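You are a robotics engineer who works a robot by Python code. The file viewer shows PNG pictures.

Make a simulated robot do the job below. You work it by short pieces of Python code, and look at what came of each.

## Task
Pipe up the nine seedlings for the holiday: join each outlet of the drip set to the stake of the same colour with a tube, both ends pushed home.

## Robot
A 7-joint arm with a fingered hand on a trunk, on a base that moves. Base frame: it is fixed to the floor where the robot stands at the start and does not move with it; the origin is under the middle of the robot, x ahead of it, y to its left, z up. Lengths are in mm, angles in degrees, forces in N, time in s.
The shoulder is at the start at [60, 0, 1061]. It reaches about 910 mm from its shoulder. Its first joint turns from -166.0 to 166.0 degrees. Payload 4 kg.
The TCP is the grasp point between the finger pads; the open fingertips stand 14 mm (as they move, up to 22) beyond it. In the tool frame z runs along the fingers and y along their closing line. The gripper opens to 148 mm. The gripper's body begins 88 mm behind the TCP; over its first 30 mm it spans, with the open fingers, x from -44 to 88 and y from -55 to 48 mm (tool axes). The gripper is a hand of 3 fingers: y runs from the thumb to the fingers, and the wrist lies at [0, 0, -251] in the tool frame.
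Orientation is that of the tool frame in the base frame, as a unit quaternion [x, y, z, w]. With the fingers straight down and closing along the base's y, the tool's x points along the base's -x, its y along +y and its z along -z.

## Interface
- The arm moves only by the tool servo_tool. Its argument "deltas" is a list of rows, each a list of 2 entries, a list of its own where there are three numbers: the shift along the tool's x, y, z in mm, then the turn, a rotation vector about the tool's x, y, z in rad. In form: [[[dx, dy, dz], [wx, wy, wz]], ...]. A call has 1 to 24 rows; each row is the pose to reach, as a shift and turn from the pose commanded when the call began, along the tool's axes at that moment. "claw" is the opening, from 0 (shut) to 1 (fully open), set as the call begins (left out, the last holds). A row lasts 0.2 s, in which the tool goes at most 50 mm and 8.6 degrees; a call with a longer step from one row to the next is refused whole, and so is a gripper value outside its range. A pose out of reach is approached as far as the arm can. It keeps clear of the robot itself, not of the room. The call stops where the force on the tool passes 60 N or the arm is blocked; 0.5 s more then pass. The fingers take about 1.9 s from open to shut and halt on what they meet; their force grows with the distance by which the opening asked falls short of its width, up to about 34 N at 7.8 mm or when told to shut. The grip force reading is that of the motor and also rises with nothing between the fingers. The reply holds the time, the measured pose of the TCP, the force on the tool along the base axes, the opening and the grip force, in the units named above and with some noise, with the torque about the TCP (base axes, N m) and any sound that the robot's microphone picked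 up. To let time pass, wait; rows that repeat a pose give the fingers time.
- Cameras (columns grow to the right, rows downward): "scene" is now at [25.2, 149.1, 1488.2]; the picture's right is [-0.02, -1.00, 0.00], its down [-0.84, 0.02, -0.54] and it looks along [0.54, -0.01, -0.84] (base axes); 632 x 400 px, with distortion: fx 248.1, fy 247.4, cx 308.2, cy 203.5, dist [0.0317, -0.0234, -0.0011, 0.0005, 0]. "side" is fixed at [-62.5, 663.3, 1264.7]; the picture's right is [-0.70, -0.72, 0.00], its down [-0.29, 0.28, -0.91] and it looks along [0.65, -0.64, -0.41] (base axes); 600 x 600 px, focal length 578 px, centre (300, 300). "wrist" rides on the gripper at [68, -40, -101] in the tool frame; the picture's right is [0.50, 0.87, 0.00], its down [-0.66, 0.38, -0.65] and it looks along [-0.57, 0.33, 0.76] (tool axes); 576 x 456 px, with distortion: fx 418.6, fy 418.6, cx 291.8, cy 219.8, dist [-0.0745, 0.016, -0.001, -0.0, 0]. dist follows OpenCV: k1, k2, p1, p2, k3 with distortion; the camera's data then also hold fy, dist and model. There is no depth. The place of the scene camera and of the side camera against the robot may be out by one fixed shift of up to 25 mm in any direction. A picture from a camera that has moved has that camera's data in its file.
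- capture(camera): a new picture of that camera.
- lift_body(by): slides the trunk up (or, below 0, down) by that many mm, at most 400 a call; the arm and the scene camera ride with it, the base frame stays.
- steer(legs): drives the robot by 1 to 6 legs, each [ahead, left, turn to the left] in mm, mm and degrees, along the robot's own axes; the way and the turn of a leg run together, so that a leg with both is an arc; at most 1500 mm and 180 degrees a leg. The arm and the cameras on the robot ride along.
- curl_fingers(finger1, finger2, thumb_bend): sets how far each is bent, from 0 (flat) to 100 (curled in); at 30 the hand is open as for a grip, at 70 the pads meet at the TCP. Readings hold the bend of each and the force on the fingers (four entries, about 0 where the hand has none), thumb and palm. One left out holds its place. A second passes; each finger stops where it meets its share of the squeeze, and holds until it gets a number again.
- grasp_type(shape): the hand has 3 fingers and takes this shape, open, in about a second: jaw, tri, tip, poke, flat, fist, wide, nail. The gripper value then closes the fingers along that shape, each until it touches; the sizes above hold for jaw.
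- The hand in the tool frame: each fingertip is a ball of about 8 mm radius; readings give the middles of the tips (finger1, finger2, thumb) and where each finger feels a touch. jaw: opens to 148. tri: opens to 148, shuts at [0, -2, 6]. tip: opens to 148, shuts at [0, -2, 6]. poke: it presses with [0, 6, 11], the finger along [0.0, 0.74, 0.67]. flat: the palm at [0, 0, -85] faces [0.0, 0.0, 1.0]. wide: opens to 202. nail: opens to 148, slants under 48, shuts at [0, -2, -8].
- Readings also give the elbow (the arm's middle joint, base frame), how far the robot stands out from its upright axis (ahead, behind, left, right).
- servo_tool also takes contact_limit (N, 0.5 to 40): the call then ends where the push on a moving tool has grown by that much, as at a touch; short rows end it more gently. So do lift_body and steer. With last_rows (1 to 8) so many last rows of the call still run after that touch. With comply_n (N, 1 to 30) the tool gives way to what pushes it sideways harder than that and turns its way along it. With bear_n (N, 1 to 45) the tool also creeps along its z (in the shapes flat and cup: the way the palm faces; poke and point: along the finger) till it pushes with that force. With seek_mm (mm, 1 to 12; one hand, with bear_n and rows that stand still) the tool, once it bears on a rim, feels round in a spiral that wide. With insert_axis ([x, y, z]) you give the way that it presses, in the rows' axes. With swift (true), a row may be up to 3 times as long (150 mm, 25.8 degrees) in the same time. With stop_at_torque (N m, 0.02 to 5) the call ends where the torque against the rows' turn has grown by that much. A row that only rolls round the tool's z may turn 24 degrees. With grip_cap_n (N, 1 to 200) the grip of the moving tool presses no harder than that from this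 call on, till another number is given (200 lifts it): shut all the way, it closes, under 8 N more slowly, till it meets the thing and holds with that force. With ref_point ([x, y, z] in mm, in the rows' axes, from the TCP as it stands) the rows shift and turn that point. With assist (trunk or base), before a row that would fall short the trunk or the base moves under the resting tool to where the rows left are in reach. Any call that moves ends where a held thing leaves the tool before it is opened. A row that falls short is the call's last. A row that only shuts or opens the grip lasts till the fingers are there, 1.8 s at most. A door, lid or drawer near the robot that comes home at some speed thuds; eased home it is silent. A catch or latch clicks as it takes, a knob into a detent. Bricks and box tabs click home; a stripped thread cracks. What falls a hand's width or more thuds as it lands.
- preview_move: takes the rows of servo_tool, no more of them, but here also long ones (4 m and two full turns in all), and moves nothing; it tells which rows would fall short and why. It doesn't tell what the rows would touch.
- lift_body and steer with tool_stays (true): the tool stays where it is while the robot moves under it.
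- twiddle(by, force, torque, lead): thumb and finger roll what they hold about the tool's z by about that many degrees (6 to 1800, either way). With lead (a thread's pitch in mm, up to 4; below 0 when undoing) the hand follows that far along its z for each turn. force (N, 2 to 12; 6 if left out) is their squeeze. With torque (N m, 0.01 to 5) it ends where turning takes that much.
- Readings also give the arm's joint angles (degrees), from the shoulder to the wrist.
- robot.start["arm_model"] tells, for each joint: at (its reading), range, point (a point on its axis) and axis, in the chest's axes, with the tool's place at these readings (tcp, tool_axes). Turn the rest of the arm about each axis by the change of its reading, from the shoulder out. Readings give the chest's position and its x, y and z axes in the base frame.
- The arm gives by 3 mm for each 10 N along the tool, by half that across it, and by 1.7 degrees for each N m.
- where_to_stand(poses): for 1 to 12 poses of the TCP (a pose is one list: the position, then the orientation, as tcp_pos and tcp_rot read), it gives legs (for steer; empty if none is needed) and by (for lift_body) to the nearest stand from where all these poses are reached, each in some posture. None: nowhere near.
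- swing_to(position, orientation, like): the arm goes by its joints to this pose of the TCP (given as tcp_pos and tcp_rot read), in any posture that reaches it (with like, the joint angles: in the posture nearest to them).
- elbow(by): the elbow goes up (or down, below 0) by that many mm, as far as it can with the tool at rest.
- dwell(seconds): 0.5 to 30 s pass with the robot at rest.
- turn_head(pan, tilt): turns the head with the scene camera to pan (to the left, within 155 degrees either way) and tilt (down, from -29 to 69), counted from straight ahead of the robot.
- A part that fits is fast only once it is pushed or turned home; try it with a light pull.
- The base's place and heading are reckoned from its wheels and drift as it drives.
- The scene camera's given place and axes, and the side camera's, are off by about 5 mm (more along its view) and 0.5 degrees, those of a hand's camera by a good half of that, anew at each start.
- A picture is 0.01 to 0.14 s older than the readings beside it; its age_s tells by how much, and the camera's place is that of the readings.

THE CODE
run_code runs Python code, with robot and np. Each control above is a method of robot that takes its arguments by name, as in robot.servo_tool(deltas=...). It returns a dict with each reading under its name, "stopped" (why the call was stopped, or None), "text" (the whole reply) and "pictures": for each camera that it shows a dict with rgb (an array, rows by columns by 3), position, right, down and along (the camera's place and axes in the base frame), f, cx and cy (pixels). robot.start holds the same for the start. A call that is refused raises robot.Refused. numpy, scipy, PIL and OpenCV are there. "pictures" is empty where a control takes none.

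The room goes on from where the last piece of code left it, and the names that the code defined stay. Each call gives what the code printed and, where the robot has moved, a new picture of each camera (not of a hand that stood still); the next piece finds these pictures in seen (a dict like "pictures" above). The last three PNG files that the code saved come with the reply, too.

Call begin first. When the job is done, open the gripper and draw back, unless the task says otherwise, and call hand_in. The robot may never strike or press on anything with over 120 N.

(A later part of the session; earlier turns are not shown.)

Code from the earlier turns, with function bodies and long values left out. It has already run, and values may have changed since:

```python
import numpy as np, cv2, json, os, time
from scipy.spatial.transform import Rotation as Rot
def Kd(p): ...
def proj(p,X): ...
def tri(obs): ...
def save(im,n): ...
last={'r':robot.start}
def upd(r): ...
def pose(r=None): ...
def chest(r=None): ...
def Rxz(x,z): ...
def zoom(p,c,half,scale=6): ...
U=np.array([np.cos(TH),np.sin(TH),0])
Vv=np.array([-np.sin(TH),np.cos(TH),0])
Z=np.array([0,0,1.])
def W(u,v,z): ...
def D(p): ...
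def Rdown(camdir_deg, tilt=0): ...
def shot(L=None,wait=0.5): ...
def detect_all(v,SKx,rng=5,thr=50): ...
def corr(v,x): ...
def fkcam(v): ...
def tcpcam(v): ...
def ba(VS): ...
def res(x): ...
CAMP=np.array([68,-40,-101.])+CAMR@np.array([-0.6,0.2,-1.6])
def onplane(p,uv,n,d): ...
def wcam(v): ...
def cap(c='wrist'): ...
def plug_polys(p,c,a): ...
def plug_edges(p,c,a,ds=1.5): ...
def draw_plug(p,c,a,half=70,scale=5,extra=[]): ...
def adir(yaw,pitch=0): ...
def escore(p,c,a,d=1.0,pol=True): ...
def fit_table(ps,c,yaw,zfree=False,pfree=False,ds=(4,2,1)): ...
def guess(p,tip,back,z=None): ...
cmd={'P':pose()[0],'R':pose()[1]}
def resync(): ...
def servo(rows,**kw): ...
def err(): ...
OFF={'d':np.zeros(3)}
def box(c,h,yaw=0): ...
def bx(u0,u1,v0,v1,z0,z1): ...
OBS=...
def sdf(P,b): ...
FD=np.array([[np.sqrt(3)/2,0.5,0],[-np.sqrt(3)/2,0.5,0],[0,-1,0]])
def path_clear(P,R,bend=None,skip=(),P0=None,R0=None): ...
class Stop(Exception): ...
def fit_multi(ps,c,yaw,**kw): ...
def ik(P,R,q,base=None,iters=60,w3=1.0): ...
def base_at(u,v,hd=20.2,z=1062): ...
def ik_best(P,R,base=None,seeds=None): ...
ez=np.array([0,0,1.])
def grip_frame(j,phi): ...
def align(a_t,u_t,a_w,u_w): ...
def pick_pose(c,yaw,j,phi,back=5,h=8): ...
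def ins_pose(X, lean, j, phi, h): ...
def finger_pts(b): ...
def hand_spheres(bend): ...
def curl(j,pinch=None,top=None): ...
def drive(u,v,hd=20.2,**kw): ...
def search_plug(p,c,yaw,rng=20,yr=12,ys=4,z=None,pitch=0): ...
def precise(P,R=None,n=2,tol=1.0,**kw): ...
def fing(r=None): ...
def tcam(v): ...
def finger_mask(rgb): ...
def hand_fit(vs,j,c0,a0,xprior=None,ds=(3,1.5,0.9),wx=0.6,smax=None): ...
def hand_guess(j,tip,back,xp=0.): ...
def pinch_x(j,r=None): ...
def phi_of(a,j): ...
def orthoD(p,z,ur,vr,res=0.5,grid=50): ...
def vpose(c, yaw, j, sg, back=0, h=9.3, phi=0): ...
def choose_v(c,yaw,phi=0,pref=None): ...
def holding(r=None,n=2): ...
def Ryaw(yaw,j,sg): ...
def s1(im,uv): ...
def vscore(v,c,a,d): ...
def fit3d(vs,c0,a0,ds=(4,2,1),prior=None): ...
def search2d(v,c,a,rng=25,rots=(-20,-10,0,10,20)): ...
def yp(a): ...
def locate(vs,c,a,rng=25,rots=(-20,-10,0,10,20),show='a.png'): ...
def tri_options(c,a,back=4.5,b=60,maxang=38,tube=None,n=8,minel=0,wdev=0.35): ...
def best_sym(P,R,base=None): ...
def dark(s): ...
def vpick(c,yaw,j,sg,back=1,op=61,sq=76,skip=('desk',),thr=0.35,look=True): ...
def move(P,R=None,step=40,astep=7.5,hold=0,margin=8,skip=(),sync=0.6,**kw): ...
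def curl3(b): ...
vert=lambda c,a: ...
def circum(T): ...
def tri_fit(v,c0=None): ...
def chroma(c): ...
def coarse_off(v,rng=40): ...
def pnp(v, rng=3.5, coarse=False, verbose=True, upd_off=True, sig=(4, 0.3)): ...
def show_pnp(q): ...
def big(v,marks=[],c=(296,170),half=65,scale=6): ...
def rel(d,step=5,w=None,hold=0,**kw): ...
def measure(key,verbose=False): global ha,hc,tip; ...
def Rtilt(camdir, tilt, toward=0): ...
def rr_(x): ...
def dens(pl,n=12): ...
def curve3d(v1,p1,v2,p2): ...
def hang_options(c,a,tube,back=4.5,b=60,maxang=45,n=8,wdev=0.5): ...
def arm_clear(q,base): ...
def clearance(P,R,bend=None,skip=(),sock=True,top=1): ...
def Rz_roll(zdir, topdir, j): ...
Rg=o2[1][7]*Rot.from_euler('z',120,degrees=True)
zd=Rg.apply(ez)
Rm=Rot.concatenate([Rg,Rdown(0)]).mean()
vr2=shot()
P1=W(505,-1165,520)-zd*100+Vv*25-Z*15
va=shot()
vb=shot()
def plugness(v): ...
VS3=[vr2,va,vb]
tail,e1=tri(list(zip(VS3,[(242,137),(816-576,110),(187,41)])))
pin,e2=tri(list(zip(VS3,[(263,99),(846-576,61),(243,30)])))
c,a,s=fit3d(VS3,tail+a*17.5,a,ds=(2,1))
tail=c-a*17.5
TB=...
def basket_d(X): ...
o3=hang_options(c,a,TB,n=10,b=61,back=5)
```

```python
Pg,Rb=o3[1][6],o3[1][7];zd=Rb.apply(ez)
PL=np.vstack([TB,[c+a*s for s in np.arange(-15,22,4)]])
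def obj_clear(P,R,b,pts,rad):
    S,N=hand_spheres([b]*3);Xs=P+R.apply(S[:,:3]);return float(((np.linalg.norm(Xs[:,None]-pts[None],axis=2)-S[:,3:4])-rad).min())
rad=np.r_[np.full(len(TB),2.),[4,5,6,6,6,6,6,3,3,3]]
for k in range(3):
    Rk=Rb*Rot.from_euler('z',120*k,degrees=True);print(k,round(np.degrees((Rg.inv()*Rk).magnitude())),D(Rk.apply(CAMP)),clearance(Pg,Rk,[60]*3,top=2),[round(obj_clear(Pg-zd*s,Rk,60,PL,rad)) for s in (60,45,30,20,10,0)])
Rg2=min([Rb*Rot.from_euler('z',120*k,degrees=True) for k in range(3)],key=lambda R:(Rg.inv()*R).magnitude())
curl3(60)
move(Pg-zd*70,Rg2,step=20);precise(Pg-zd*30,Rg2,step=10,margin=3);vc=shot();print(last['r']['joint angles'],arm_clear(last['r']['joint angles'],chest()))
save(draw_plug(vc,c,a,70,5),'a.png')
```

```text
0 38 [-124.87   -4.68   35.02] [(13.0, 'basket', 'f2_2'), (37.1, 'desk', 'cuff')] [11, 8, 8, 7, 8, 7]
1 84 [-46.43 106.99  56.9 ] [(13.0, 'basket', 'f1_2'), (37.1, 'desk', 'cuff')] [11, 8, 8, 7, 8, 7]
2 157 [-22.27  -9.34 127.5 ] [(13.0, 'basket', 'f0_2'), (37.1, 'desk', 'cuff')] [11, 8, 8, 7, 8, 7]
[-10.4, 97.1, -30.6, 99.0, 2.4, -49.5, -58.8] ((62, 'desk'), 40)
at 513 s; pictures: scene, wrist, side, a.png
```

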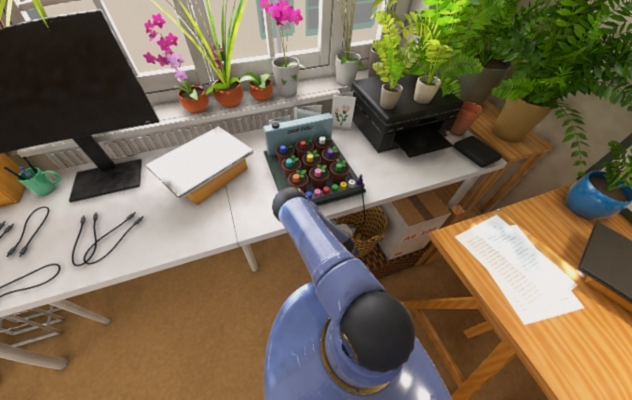

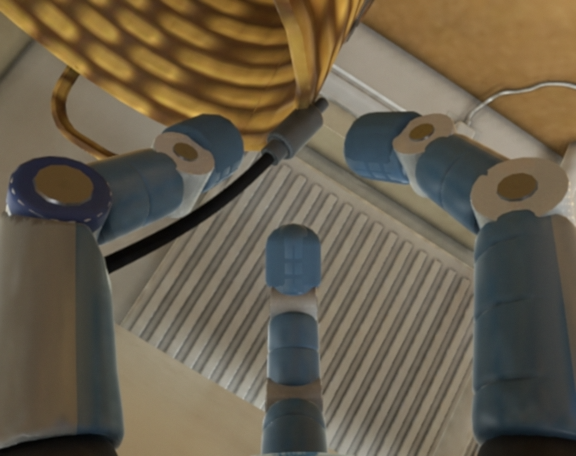

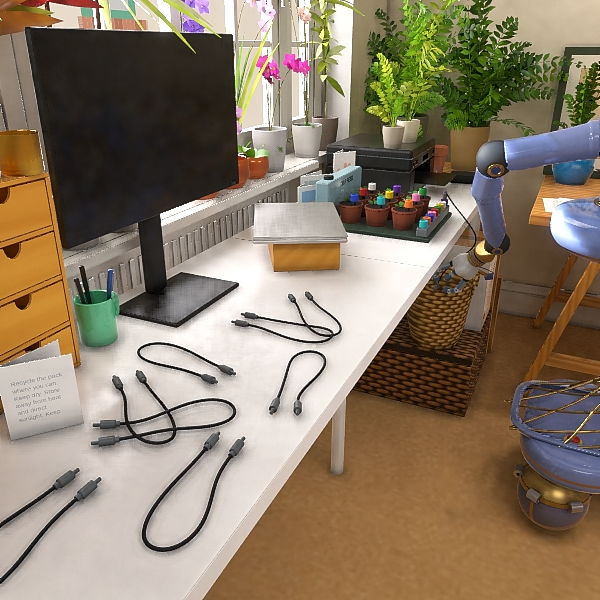

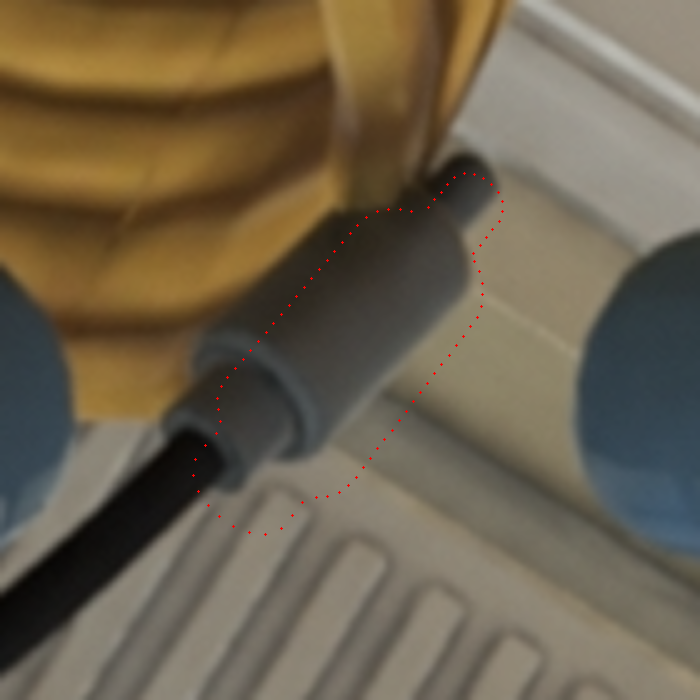

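```python
c2,a2,s=fit3d([vb,vc,vc],c,a,ds=(5,3,1.5,1));print(D(c2),yp(a2),s);o=[draw_plug(w,c2,a2,50,3) for w in (vb,vc)]
Pg=c2-a2*5-Rg2.apply(6*ez);print(clearance(Pg,Rg2,top=2))
r=move(Pg,Rg2,step=3,margin=1,contact_limit=2);print(r['stopped']);w=shot();o.append(draw_plug(w,c2,a2,50,3));fing()
if not r['stopped']:
    r=servo([[[0,0,0],[0,0,0]]]*2,claw=0.0,grip_cap_n=14);fing();o.append(zoom(shot(),(296,180),50,3))
    rel(Z*20+Vv*25-U*20,step=6);fing();o.append(zoom(shot(),(296,180),50,3))
    upd(robot.dwell(seconds=3));fing();o.append(zoom(cap(),(296,180),50,3))
while len(o)<6:o.append(o[0]*0)
save(np.vstack([np.hstack(o[:3]),np.hstack(o[3:])]),'a.png')
```

```text
[  519.13 -1171.51   503.79] [ 28.2 -72.2] 0.4713917672634125
[(8.6, 'basket', 'f0_2'), (34.1, 'desk', 'cuff')]
None
  bend [60.0, 60.0, 60.0] tips [[23.3, 13.2, 5.8], [-23.2, 12.9, 5.9], [0.5, -27.1, 5.2]] touch None ff [0.2, 0.0, 0.0, 0.1, 0.0, 0.1] F [-0.5, 0.0, 0.2] gf 0.1
  bend [65.0, 65.0, 67.0] tips [[14.9, 8.6, 7.0], [-13.9, 8.2, 6.8], [-0.4, -15.3, 5.2]] touch [[8.2, 8.7, 8.8], [-7.1, 5.6, 4.8], None] ff [0.4, 0.4, 0.0, 0.1, 0.0, 0.0] F [-0.2, -0.5, 0.5] gf 0.2
  bend [68.0, 68.0, 69.0] tips [[12.8, 4.5, 6.0], [-11.3, 4.1, 5.6], [0.8, -6.4, 5.2]] touch [[6.0, 4.3, 6.1], [-6.1, 4.4, 5.0], [0.0, -1.6, 3.2]] ff [12.0, 12.5, 0.0, 0.0, 10.8, 0.1] F [0.5, 0.2, 0.7] gf 14.1
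  bend [68.0, 68.0, 69.0] tips [[12.8, 4.5, 6.0], [-11.3, 4.1, 5.6], [0.8, -6.4, 5.2]] touch [[6.7, 3.3, 6.2], [-5.6, 4.2, 5.2], [0.6, -2.3, 4.1]] ff [11.9, 12.5, 0.0, 0.0, 9.7, 0.0] F [0.7, 0.0, -0.3] gf 13.9
at 525 s; pictures: scene, wrist, side, a.png
```

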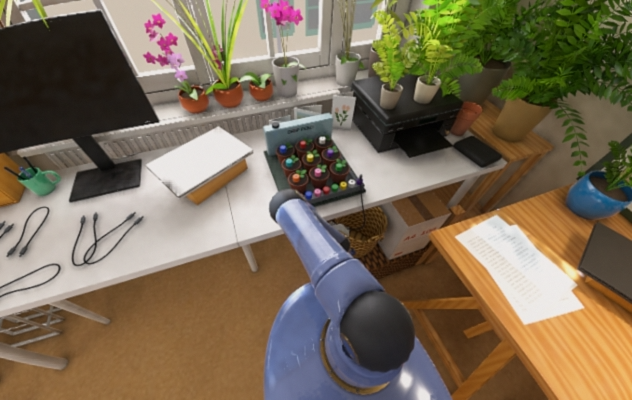

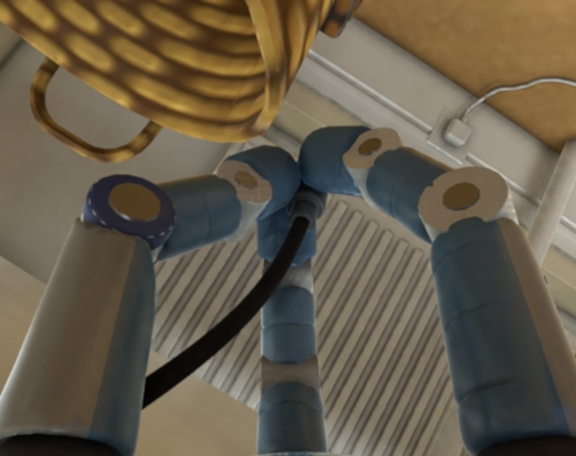

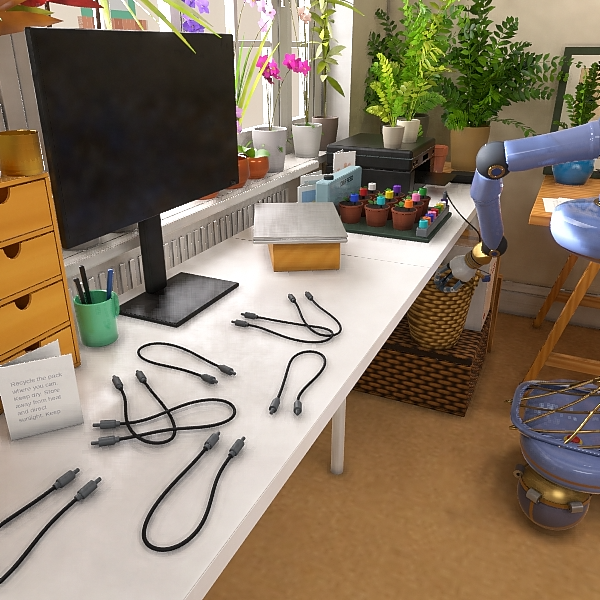

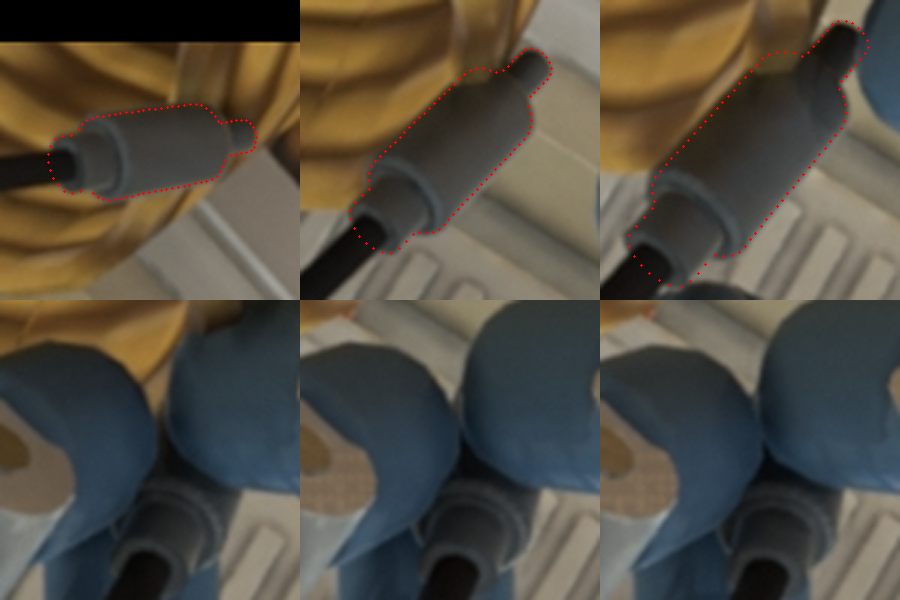

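```python
rel(-Z*17+Vv*8,step=6);o=[zoom(shot(),(296,180),50,3)]
curl3(66.5);fing();o.append(zoom(shot(),(296,180),50,3));fing()
curl3(69);fing();o.append(zoom(shot(),(296,180),50,3))
curl3(71);fing();o.append(zoom(shot(),(296,180),50,3))
curl3(73);fing();o.append(zoom(shot(),(296,180),50,3))
upd(robot.dwell(seconds=3));fing();o.append(zoom(cap(),(296,180),50,3))
save(np.vstack([np.hstack(o[:3]),np.hstack(o[3:])]),'a.png')
```

```text
bend [66.0, 66.0, 66.0] tips [[12.3, 7.3, 5.8], [-12.8, 7.8, 5.8], [0.2, -15.3, 6.0]] touch None ff [0.1, 0.0, 0.0, 0.1, 0.0, 0.0] F [-0.3, -0.3, -0.1] gf 0.1
  bend [66.0, 66.0, 66.0] tips [[14.2, 7.9, 6.0], [-12.8, 7.8, 5.8], [0.2, -15.3, 6.0]] touch None ff [0.0, 0.1, 0.0, 0.1, 0.0, 0.1] F [-0.1, 0.4, 0.0] gf 0.1
  bend [69.0, 69.0, 69.0] tips [[9.6, 3.5, 6.0], [-8.1, 5.5, 5.6], [0.3, -10.3, 6.6]] touch [[3.9, 7.1, 6.4], [-2.8, 8.8, 6.0], None] ff [3.0, 1.7, 0.0, 0.0, 0.0, 0.0] F [0.5, 0.0, -0.6] gf 2.0
  bend [70.0, 70.0, 70.0] tips [[7.3, 3.8, 4.7], [-6.5, 3.4, 4.7], [0.3, -8.3, 6.3]] touch None ff [0.0, 0.0, 0.0, 0.0, 0.0, 0.0] F [0.3, 1.3, 0.4] gf 0.0
  bend [70.0, 71.0, 69.0] tips [[7.3, 3.8, 4.7], [-5.5, 3.2, 4.1], [-0.1, -7.0, 4.8]] touch None ff [0.0, 0.1, 0.0, 0.0, 0.1, 0.1] F [-1.2, 0.0, 0.7] gf 0.0
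  bend [70.0, 71.0, 69.0] tips [[7.3, 3.8, 4.7], [-5.5, 3.2, 4.1], [-0.1, -7.0, 4.8]] touch None ff [0.1, 0.0, 0.0, 0.0, 0.0, 0.1] F [0.4, 0.0, -1.7] gf 0.1
at 541 s; pictures: scene, wrist, side, a.png
```

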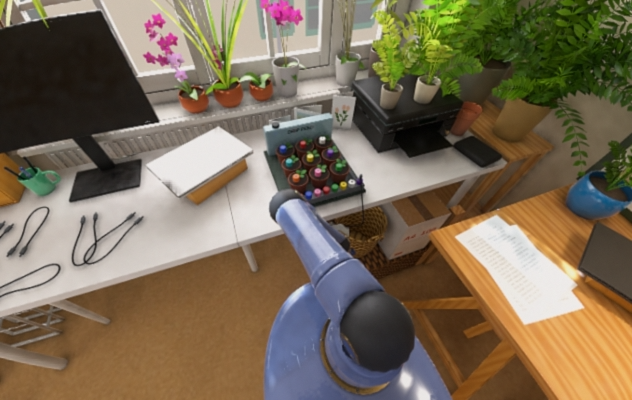

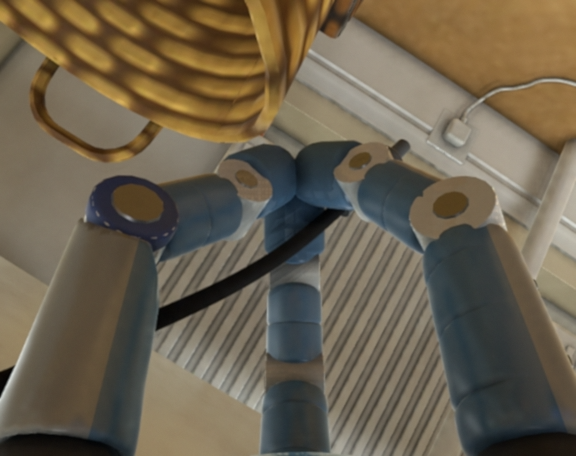

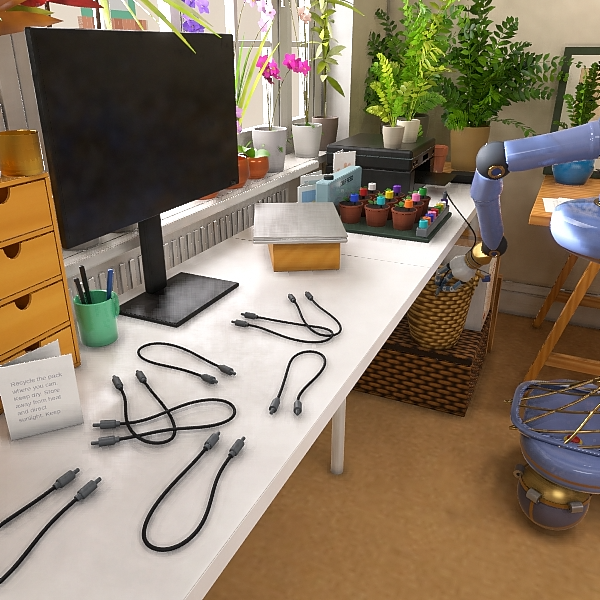

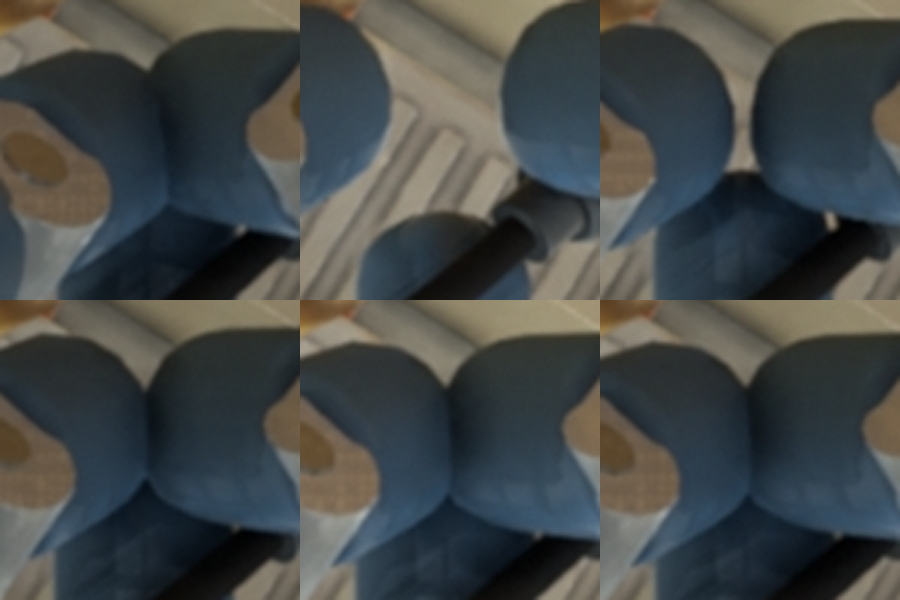

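```python
curl3(57);zd=Rg2.apply(ez)
move(cmd['P']-zd*45,Rg2,step=12);va=shot(wait=2)
move(cmd['P']+Vv*10,Rg2*Rot.from_euler('z',-50,degrees=True),step=20);vb=shot(wait=1)
save(np.hstack([va['rgb'],vb['rgb']]),'b.png')
c,a,s=locate([va,vb],c2,a2,rng=40)
```

```text
locate [0.33, 0.34] [array([-11.5, -11.2]), array([ 0.8, 18.6])] -> [  547.42 -1167.52   531.39] [-15.7 -33.7] 0.21
at 549 s; pictures: scene, wrist, side, b.png, a.png
```

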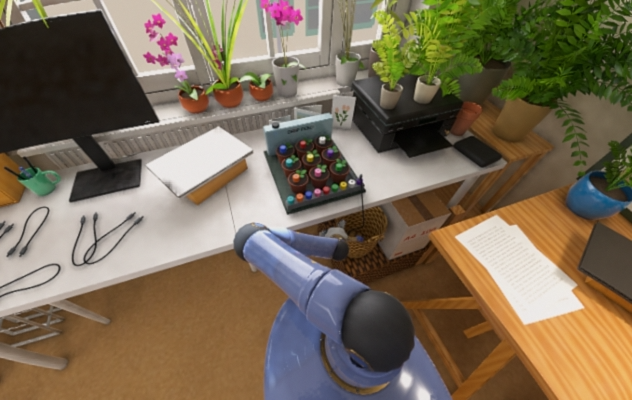

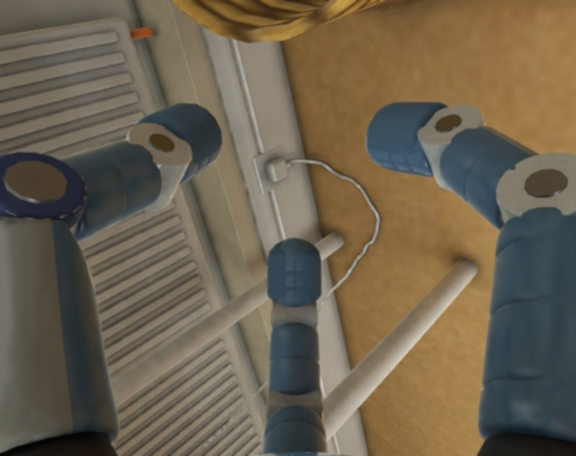

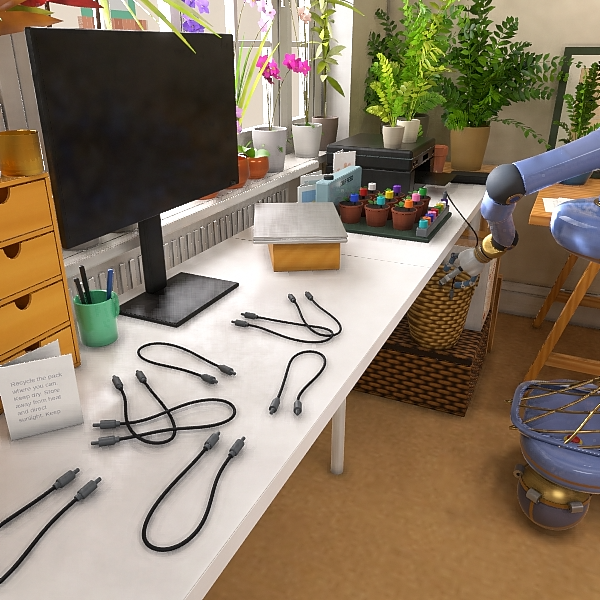

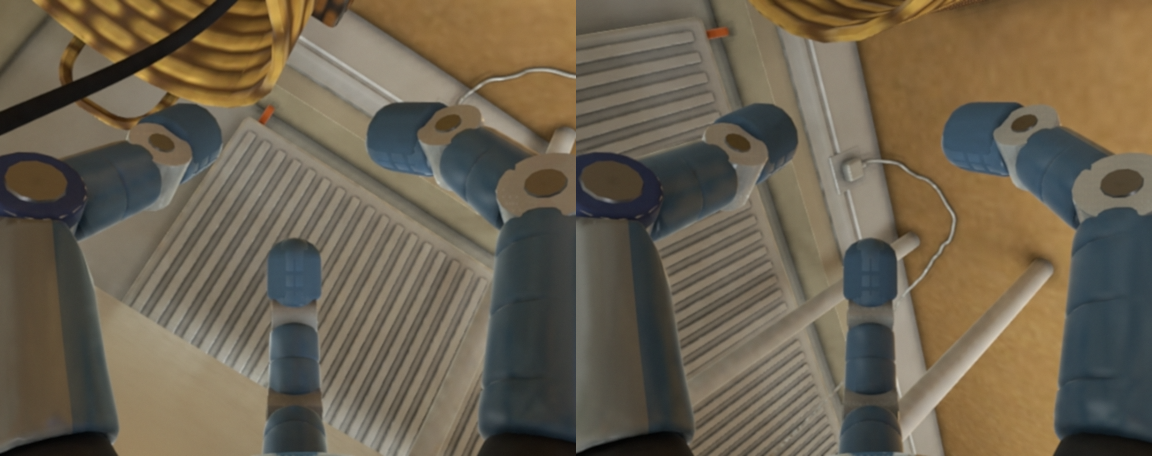

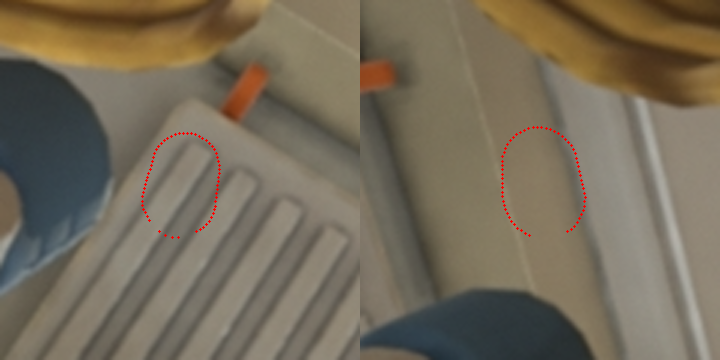

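```python
print(D(pose()[0]),last['r']['joint angles'],arm_clear(last['r']['joint angles'],chest()))
move(W(420,-1060,590),Rg,step=20);r=upd(robot.elbow(by=80));resync();print(r['joint angles'],arm_clear(r['joint angles'],chest()))
va=shot()
move(W(410,-1080,560),Rg*Rot.from_euler('z',50,degrees=True),step=20);vb=shot();print(last['r']['joint angles'],arm_clear(last['r']['joint angles'],chest()))
save(np.hstack([va['rgb'],vb['rgb']]),'b.png')
```

```text
[  466.05 -1123.42   565.  ] [-33.1, 104.8, -42.1, 109.5, 3.1, -51.9, -81.7] ((88, 'desk'), 2)
[-12.7, 80.1, -10.6, 119.8, 28.2, -51.0, -51.3] ((109, 'desk'), -5)
[7.3, 84.1, 1.6, 116.0, 25.9, -60.1, -18.9] ((109, 'desk'), -3)
at 556 s; pictures: scene, wrist, side, b.png
```

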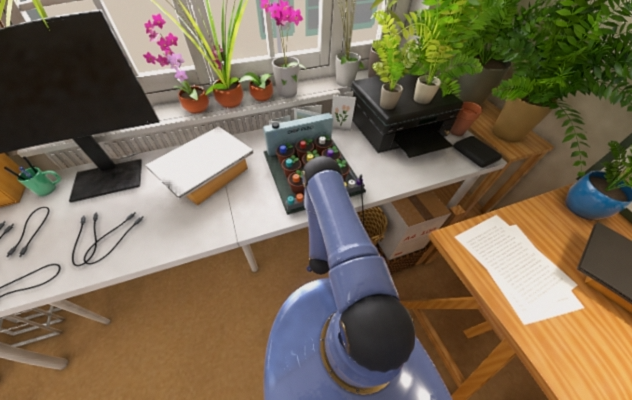

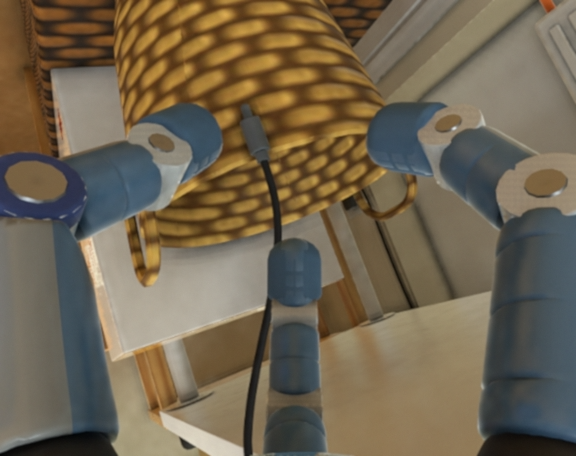

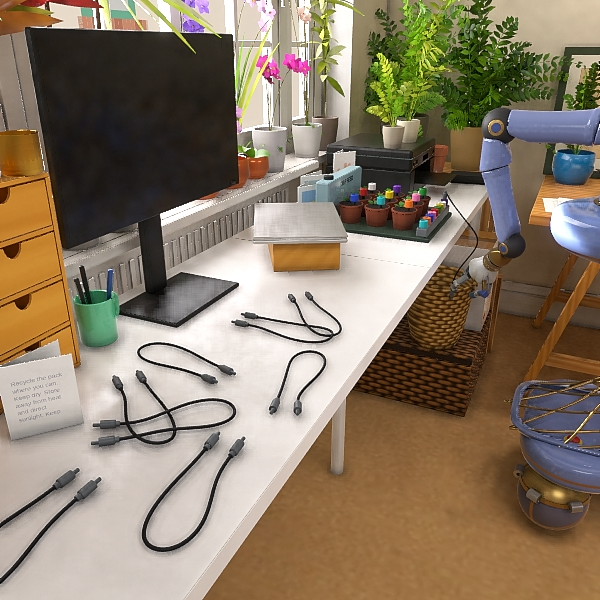

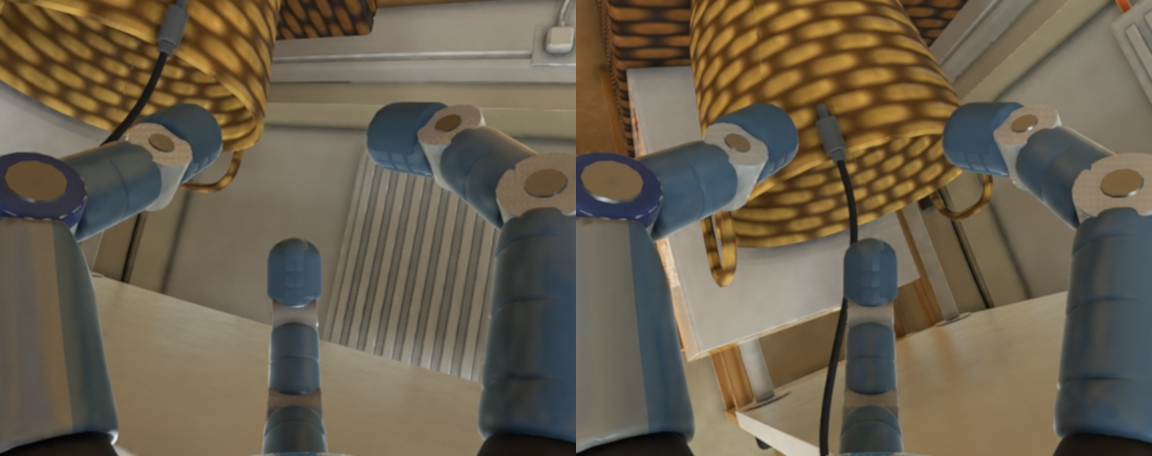

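```python
tail,e1=tri([(va,(165,54)),(vb,(263,160))]);pin,e2=tri([(va,(183,-2)),(vb,(246,103))])
a=(pin-tail)/np.linalg.norm(pin-tail);print(D(tail),D(pin),yp(a),e1,e2)
c,a,s=fit3d([va,vb],tail+a*17.5,a,ds=(2,1));print(D(c),yp(a),s)
TB=curve3d(va,dens([(163,60),(152,88),(130,118),(112,138)],3),vb,[(263,160),(274,190),(278,225),(274,270),(266,320),(255,380),(249,450)]);print(D(TB))
print('rim',[D(x) for x in curve3d(va,[(120,12),(150,35),(200,62),(240,95),(258,125)],vb,[(150,200),(190,183),(230,158),(280,138),(330,128),(370,128)])])
print(basket_d(D(np.array([c+a*s for s in (-10,0,10,20)])-OFF['d'])))
save(np.hstack([draw_plug(w,c,a,50,4) for w in (va,vb)]),'a.png')
```

```text
[  463.86 -1184.74   503.16] [  471.78 -1193.87   457.65] [-49.1 -75.1] [array([-0.1, -1.1]), array([0.7, 0.7])] [array([-0.1, -1.5]), array([1., 1.])]
[  465.02 -1186.62   484.58] [-47.7 -85.8] 0.5921922922134399
[[  462.77 -1183.27   508.41]
 [  462.88 -1183.74   514.66]
 [  464.88 -1186.84   518.89]
 [  462.47 -1184.48   526.45]
 [  462.23 -1187.43   532.81]
 [  465.08 -1194.52   536.94]
 [  462.78 -1195.02   544.44]
 [  457.19 -1190.98   551.42]
 [  456.45 -1193.29   555.49]
 [  455.62 -1195.49   559.6 ]]
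rim [array([  417.77, -1168.6 ,   512.45]), array([  475.14, -1216.  ,   480.71]), array([  507.38, -1198.73,   481.44]), array([  534.05, -1178.91,   491.53])]
[4.78 4.05 3.34 2.63]
at 556 s; pictures: a.png
```

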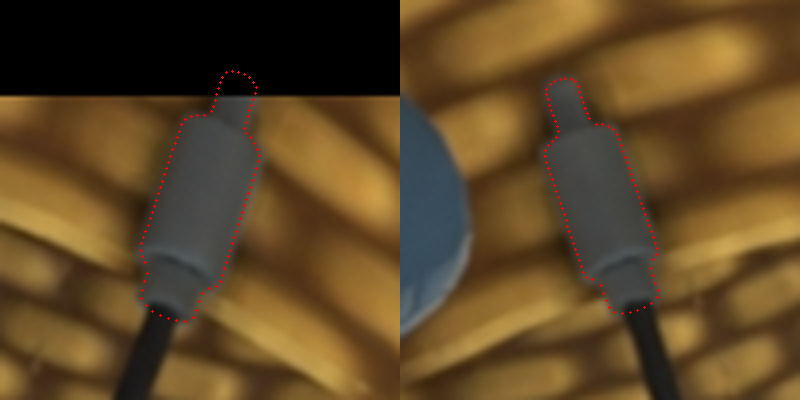

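```python
O=OFF['d']
move(W(385,-1060,640),Rg,step=20);move(W(385,-1070,760),Rm,step=30);move(W(400,-1100,850),Rdown(0))
upd(robot.curl_fingers(finger1=62,finger2=42,thumb_bend=62));upd(robot.dwell(seconds=0.5))
move(W(408,-1130,754)+O,Rdown(0),step=20,margin=2)
move(W(408,-1385,754)+O,Rdown(0),step=10,margin=2);ims=[shot()];s1_=cap('side')
move(W(408,-1330,754)+O,Rdown(0),step=5,margin=2);ims.append(shot())
move(W(408,-1270,754)+O,Rdown(0),step=5,margin=2)
move(W(408,-1265,850)+O,Rdown(0),step=15,margin=2);ims.append(shot(wait=2));s2_=cap('side')
save(np.hstack([w['rgb'] for w in ims[:2]]),'a.png');save(np.hstack([zoom(s,(465,250),(50,70),5) for s in (s1_,s2_)]),'b.png')
```

```text
at 582 s; pictures: scene, wrist, side, a.png, b.png
```

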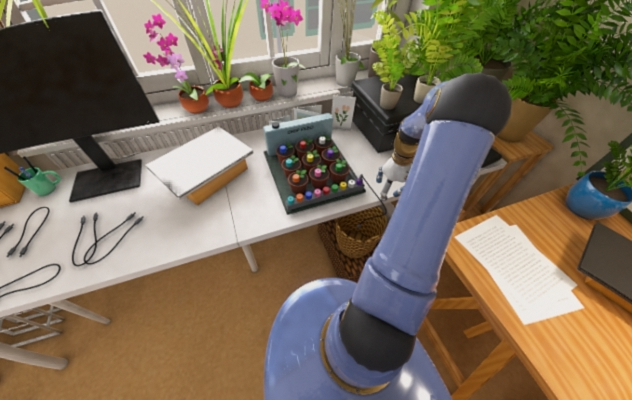

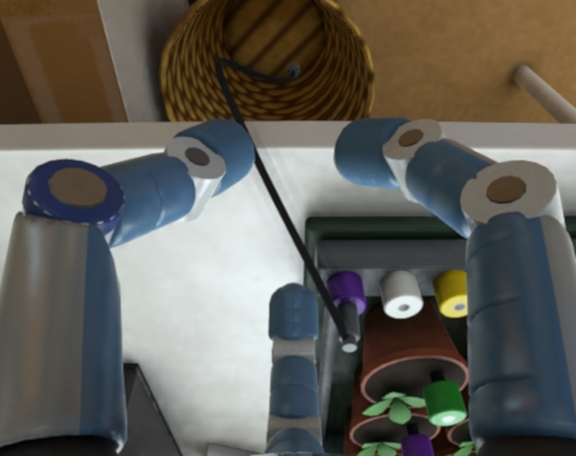

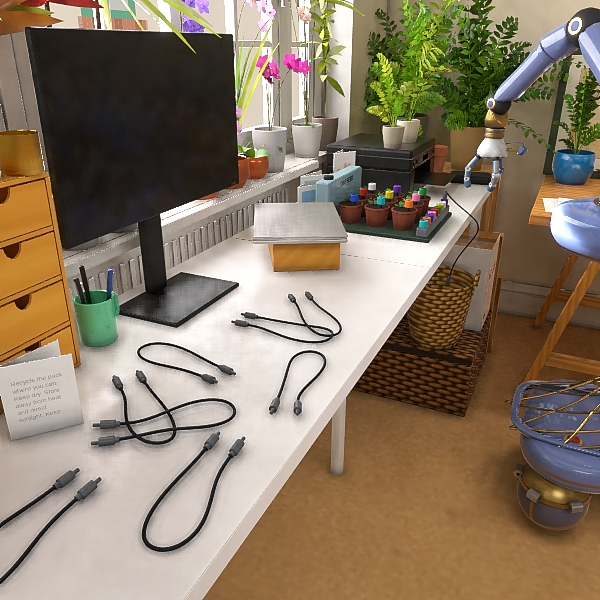

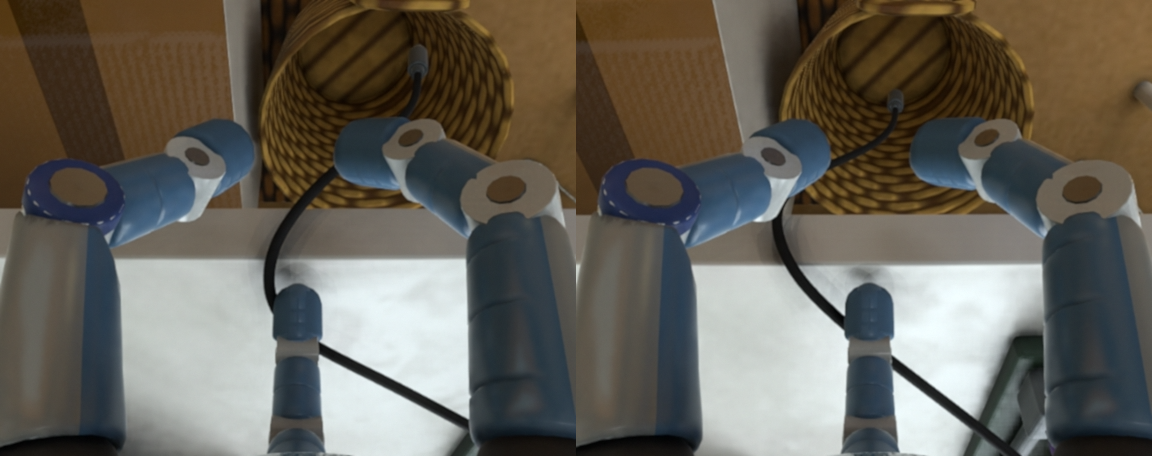

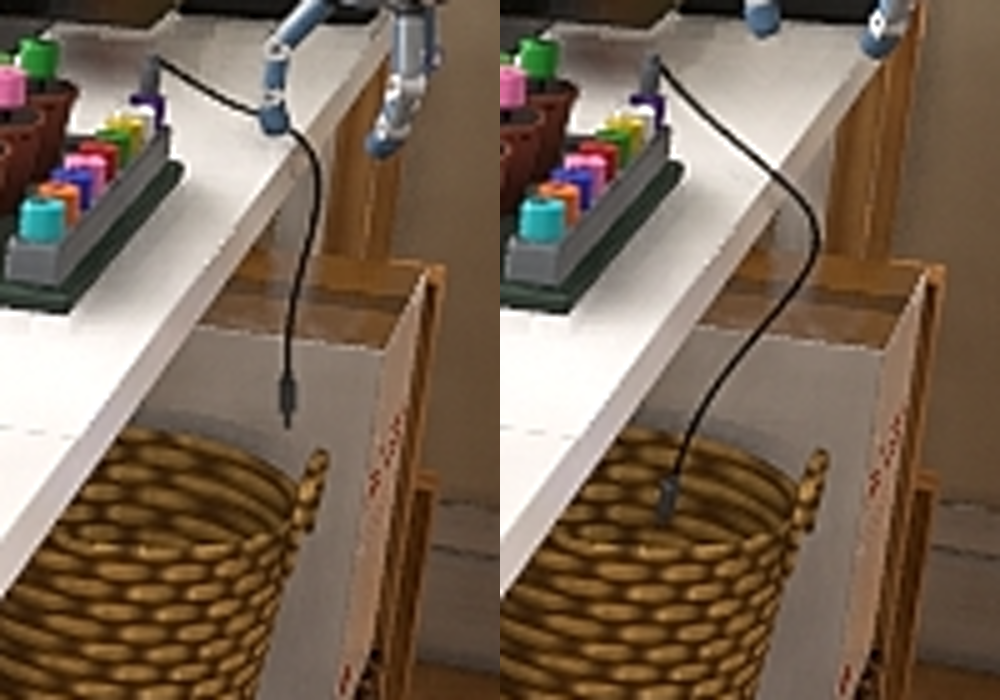

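```python
c0=tri([(ims[-1],(294,71)),(s2_,(448.5,280))])[0];print(D(c0))
curl3(52)
move(W(400,-1130,860),Rdown(0));move(W(385,-1100,760),Rm);move(W(385,-1110,640),Rg,step=25)
P1=W(430,-1185,585);print(clearance(P1,Rg));move(P1,Rg,step=20);va=shot()
move(P1+Vv*5-Z*10,Rg*Rot.from_euler('z',55,degrees=True),step=20);vb=shot();print(last['r']['joint angles'],arm_clear(last['r']['joint angles'],chest()))
save(np.hstack([va['rgb'],vb['rgb']]),'b.png')
c,a,s=locate([va,vb],W(490,-1268,505),adir(20,-80),rng=35)
```

```text
[  501.15 -1263.47   508.08]
(35.9, 'desk', 'palm')
[24.5, 78.8, 0.6, 113.1, 12.7, -53.6, -21.6] ((95, 'desk'), 26)
locate [0.77, 0.83] [array([ 0.1, -0.3]), array([0.1, 0.2])] -> [  491.94 -1263.07   504.27] [-13.  -76.5] 0.62
at 591 s; pictures: scene, wrist, side, b.png, a.png
```

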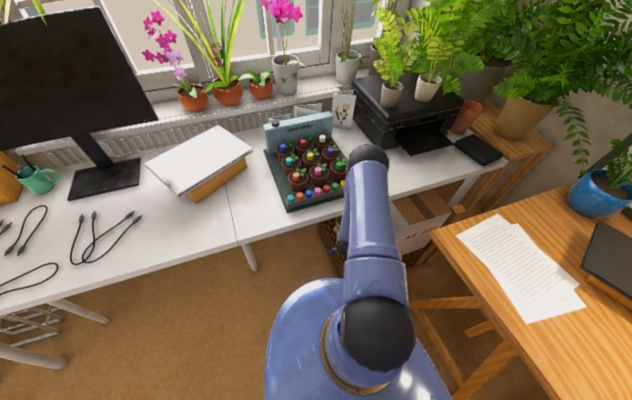

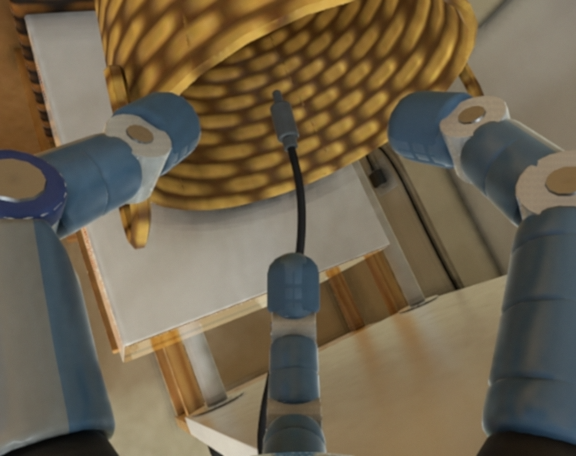

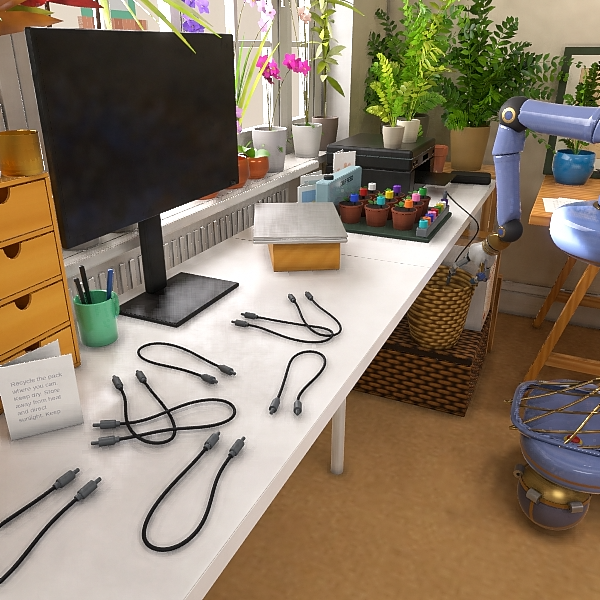

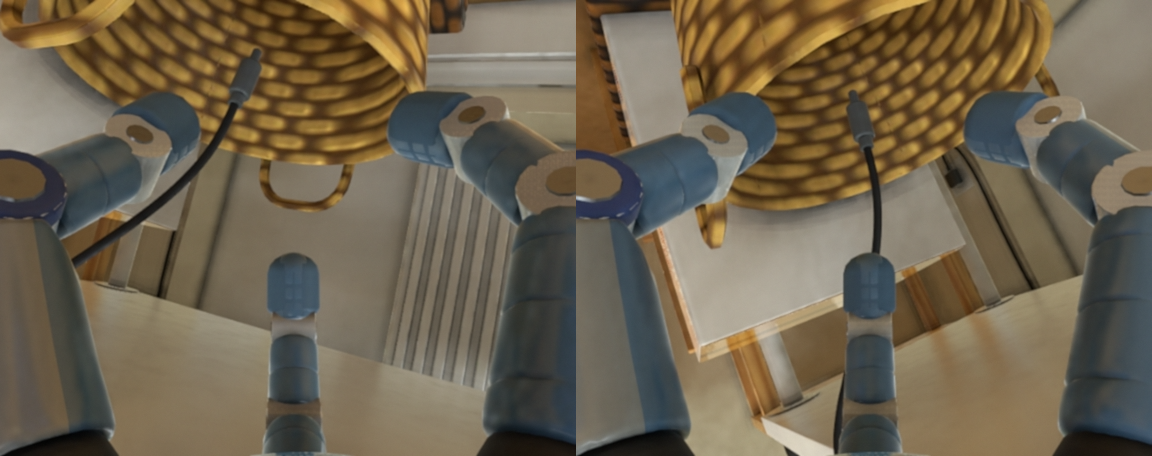

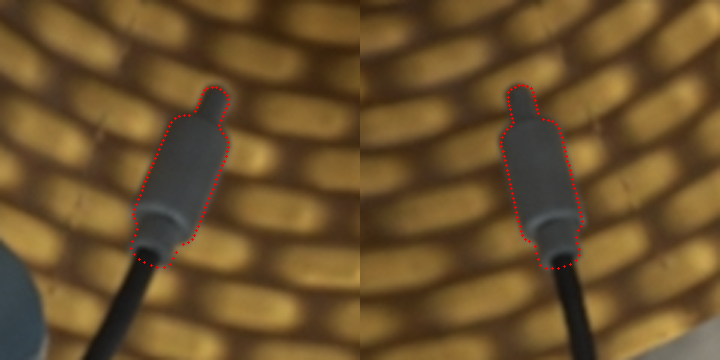

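```python
def trace(vs,c,a,n=20,st=6.):
    for v in vs:
        if 'dk' not in v:
            f=cv2.GaussianBlur(v['rgb'].astype('f4'),(0,0),2.0);v['dk']=(1/(1+np.exp((f.max(2)-42)/6))).astype('f4')
            v['fmx']=cv2.dilate(finger_mask(v['rgb']),np.ones((5,5),'u1')).astype('f4')
    beams=[(0.,[c-a*17.5],-a,np.zeros(3))]
    g=np.radians(np.arange(-9,9.1,3));A,B=[x.ravel() for x in np.meshgrid(g,g)]
    for i in range(n):
        new=[]
        for s,pts,d,k in beams:
            e1=np.cross(d,Vv+0.1*U);e1/=np.linalg.norm(e1);e2=np.cross(d,e1);K=A[:,None]*e1+B[:,None]*e2;dn=d+K;dn/=np.linalg.norm(dn,axis=1,keepdims=True);X=pts[-1]+dn*st;sc=0
            for v in vs:
                uv=proj(v,X);m=np.maximum(s1(v['fmx'],uv),(uv[:,0]<0)|(uv[:,0]>575)|(uv[:,1]<0)|(uv[:,1]>455));sc=sc+(1-m)*s1(v['dk'],uv)+m*0.4
            sc=sc-6*(K**2).sum(1)-15*((K-k)**2).sum(1)
            for j in np.argsort(-sc)[:6]: new.append((s+sc[j],pts+[X[j]],dn[j],K[j]))
        new.sort(key=lambda t:-t[0]);beams=new[:25]
    return np.array(beams[0][1])
def draw_pts(v,X):
    im=v['rgb'].copy()
    for u in proj(v,X): cv2.circle(im,tuple(np.round(u).astype(int).tolist()),1,(255,0,0),-1)
    return im
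TB=trace([va,vb],c,a);print(D(TB[::4]))
save(np.hstack([draw_pts(w,TB) for w in (va,vb)]),'a.png')
def hang_options(c,a,tube,back=4.5,b=60,maxang=40,n=8,wdev=0.6):
    out=[];S,N=hand_spheres([b]*3);S=np.vstack([S,[[0,0,-225,50]]]);X=c-a*back
    keep=[i for i,nm in enumerate(N+['w']) if nm!='cam'];S=S[keep]
    e1=np.cross(a,U);e1/=np.linalg.norm(e1);e2=np.cross(a,e1)
    for dev in np.arange(10,maxang+0.1,2.5):
        for az in np.radians(np.arange(0,360,12)):
            z=a*np.cos(np.radians(dev))+np.sin(np.radians(dev))*(e1*np.cos(az)+e2*np.sin(az))
            if z@U<0.25 or z@Vv>0.05: continue
            Rb=Rxz(e1,z)
            for ro in range(0,120,10):
                R=Rb*Rot.from_euler('z',ro,degrees=True);P=X-R.apply(6*ez)
                Xs=P+R.apply(S[:,:3]);Xd=D(Xs-OFF['d'])
                cl=(sdf(Xd,OBS['desk'])-S[:,3]).min();cb=(basket_d(Xd)-S[:,3]).min()
                ct=(np.linalg.norm(Xs[:,None]-tube[None],axis=2)-S[:,3:4]).min()-2
                out.append((min(cl,15)+min(cb,10)+min(ct,5)-wdev*dev,round(float(cl),1),round(float(cb),1),round(float(ct),1),float(dev),yp(z),P,R))
    out.sort(key=lambda t:-t[0]);return out[:n]
o3=hang_options(c,a,TB,n=8,b=60,back=5)
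for o in o3: print(round(o[0],1),o[1:6],[D(o[7].apply(f)) for f in FD])
```

```text
[[  487.96 -1262.15   521.29]
 [  484.29 -1265.14   544.74]
 [  478.77 -1272.81   566.73]
 [  471.46 -1282.88   587.2 ]
 [  464.42 -1296.49   605.67]
 [  457.92 -1311.83   622.87]]
19.5 (20.0, 12.2, 9.6, 17.5, array([ -8.7, -59.1])) [array([-0.44, -0.88, -0.18]), array([-0.42,  0.85, -0.32]), array([0.86, 0.03, 0.51])]
19.5 (20.0, 14.9, 9.6, 17.5, array([ -8.7, -59.1])) [array([-0.54,  0.75, -0.39]), array([0.85, 0.2 , 0.49]), array([-0.31, -0.95, -0.1 ])]
19.5 (17.5, 12.9, 14.2, 17.5, array([-15.7, -59. ])) [array([-0.47, -0.87, -0.13]), array([-0.39,  0.84, -0.36]), array([0.87, 0.03, 0.5 ])]
19.5 (17.5, 11.7, 14.2, 17.5, array([-15.7, -59. ])) [array([-0.63,  0.62, -0.47]), array([0.83, 0.36, 0.42]), array([-0.2 , -0.98,  0.05])]
19.5 (17.5, 13.4, 14.2, 17.5, array([-15.7, -59. ])) [array([-0.52,  0.74, -0.42]), array([0.86, 0.2 , 0.47]), array([-0.34, -0.94, -0.04])]
18.6 (19.8, 12.4, 4.1, 17.5, array([ -1.7, -59.5])) [array([-0.42, -0.88, -0.23]), array([-0.44,  0.85, -0.28]), array([0.86, 0.03, 0.51])]
18.6 (19.8, 12.4, 4.1, 17.5, array([ -1.7, -59.5])) [array([-0.57,  0.75, -0.35]), array([0.85, 0.2 , 0.5 ]), array([-0.28, -0.95, -0.15])]
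18.0 (28.6, 10.1, 6.5, 20.0, array([ -1., -57.])) [array([-0.4 , -0.88, -0.25]), array([-0.44,  0.85, -0.29]), array([0.84, 0.03, 0.54])]
at 591 s; pictures: a.png
```

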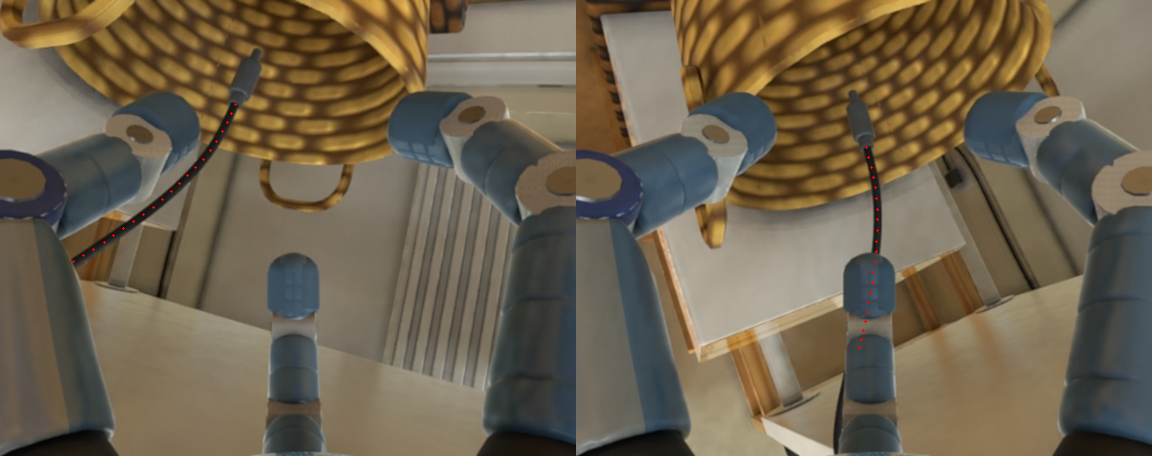

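```python
def sym3(R): return [R*Rot.from_euler('z',120*k,degrees=True) for k in range(3)]
Pg,Rb=o3[4][6],o3[4][7];zd=Rb.apply(ez)
PL=np.vstack([TB,[c+a*s for s in np.arange(-15,22,4)]]);rad=np.r_[np.full(len(TB),2.),[4,5,6,6,6,6,6,3,3,3]]
for Rk in sym3(Rb): print(round(np.degrees((cmd['R'].inv()*Rk).magnitude())),D(Rk.apply(CAMP)),clearance(Pg,Rk,[60]*3,top=2),[round(obj_clear(Pg-zd*s+Vv*l,Rk,60,PL,rad)) for s,l in ((45,50),(45,30),(40,20),(30,10),(20,5),(10,0),(0,0))])
Rg2=max(sym3(Rb),key=lambda R:D(R.apply(CAMP))[1])
curl3(60)
move(Pg-zd*50+Vv*55-U*10,Rg2,step=20);precise(Pg-zd*30+Vv*10,Rg2,step=10,margin=3);vc=shot();print(last['r']['joint angles'],arm_clear(last['r']['joint angles'],chest()))
c2,a2,s=fit3d([va,vb,vc,vc],c,a,ds=(4,2,1));print(D(c2),yp(a2),s)
save(np.hstack([draw_plug(w,c2,a2,50,4) for w in (va,vb,vc)]),'a.png')
```

```text
81 [-119.36   -2.77   50.85] [(13.0, 'basket', 'cam'), (17.5, 'desk', 'cuff')] [32, 18, 13, 12, 13, 12, 12]
44 [-24.55  89.6   90.61] [(13.4, 'basket', 'f2_1'), (17.5, 'desk', 'cuff')] [32, 18, 13, 12, 13, 12, 12]
160 [ -8.16 -44.05 121.79] [(13.4, 'basket', 'f1_1'), (17.5, 'desk', 'cuff')] [32, 18, 13, 12, 13, 11, 7]
[53.7, 83.9, 17.6, 90.4, -6.1, -18.4, 0.8] ((48, 'desk'), 96)
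[  492.98 -1264.39   504.06] [ -7.2 -79.6] 0.5769425630569458
at 597 s; pictures: scene, wrist, side, a.png
```

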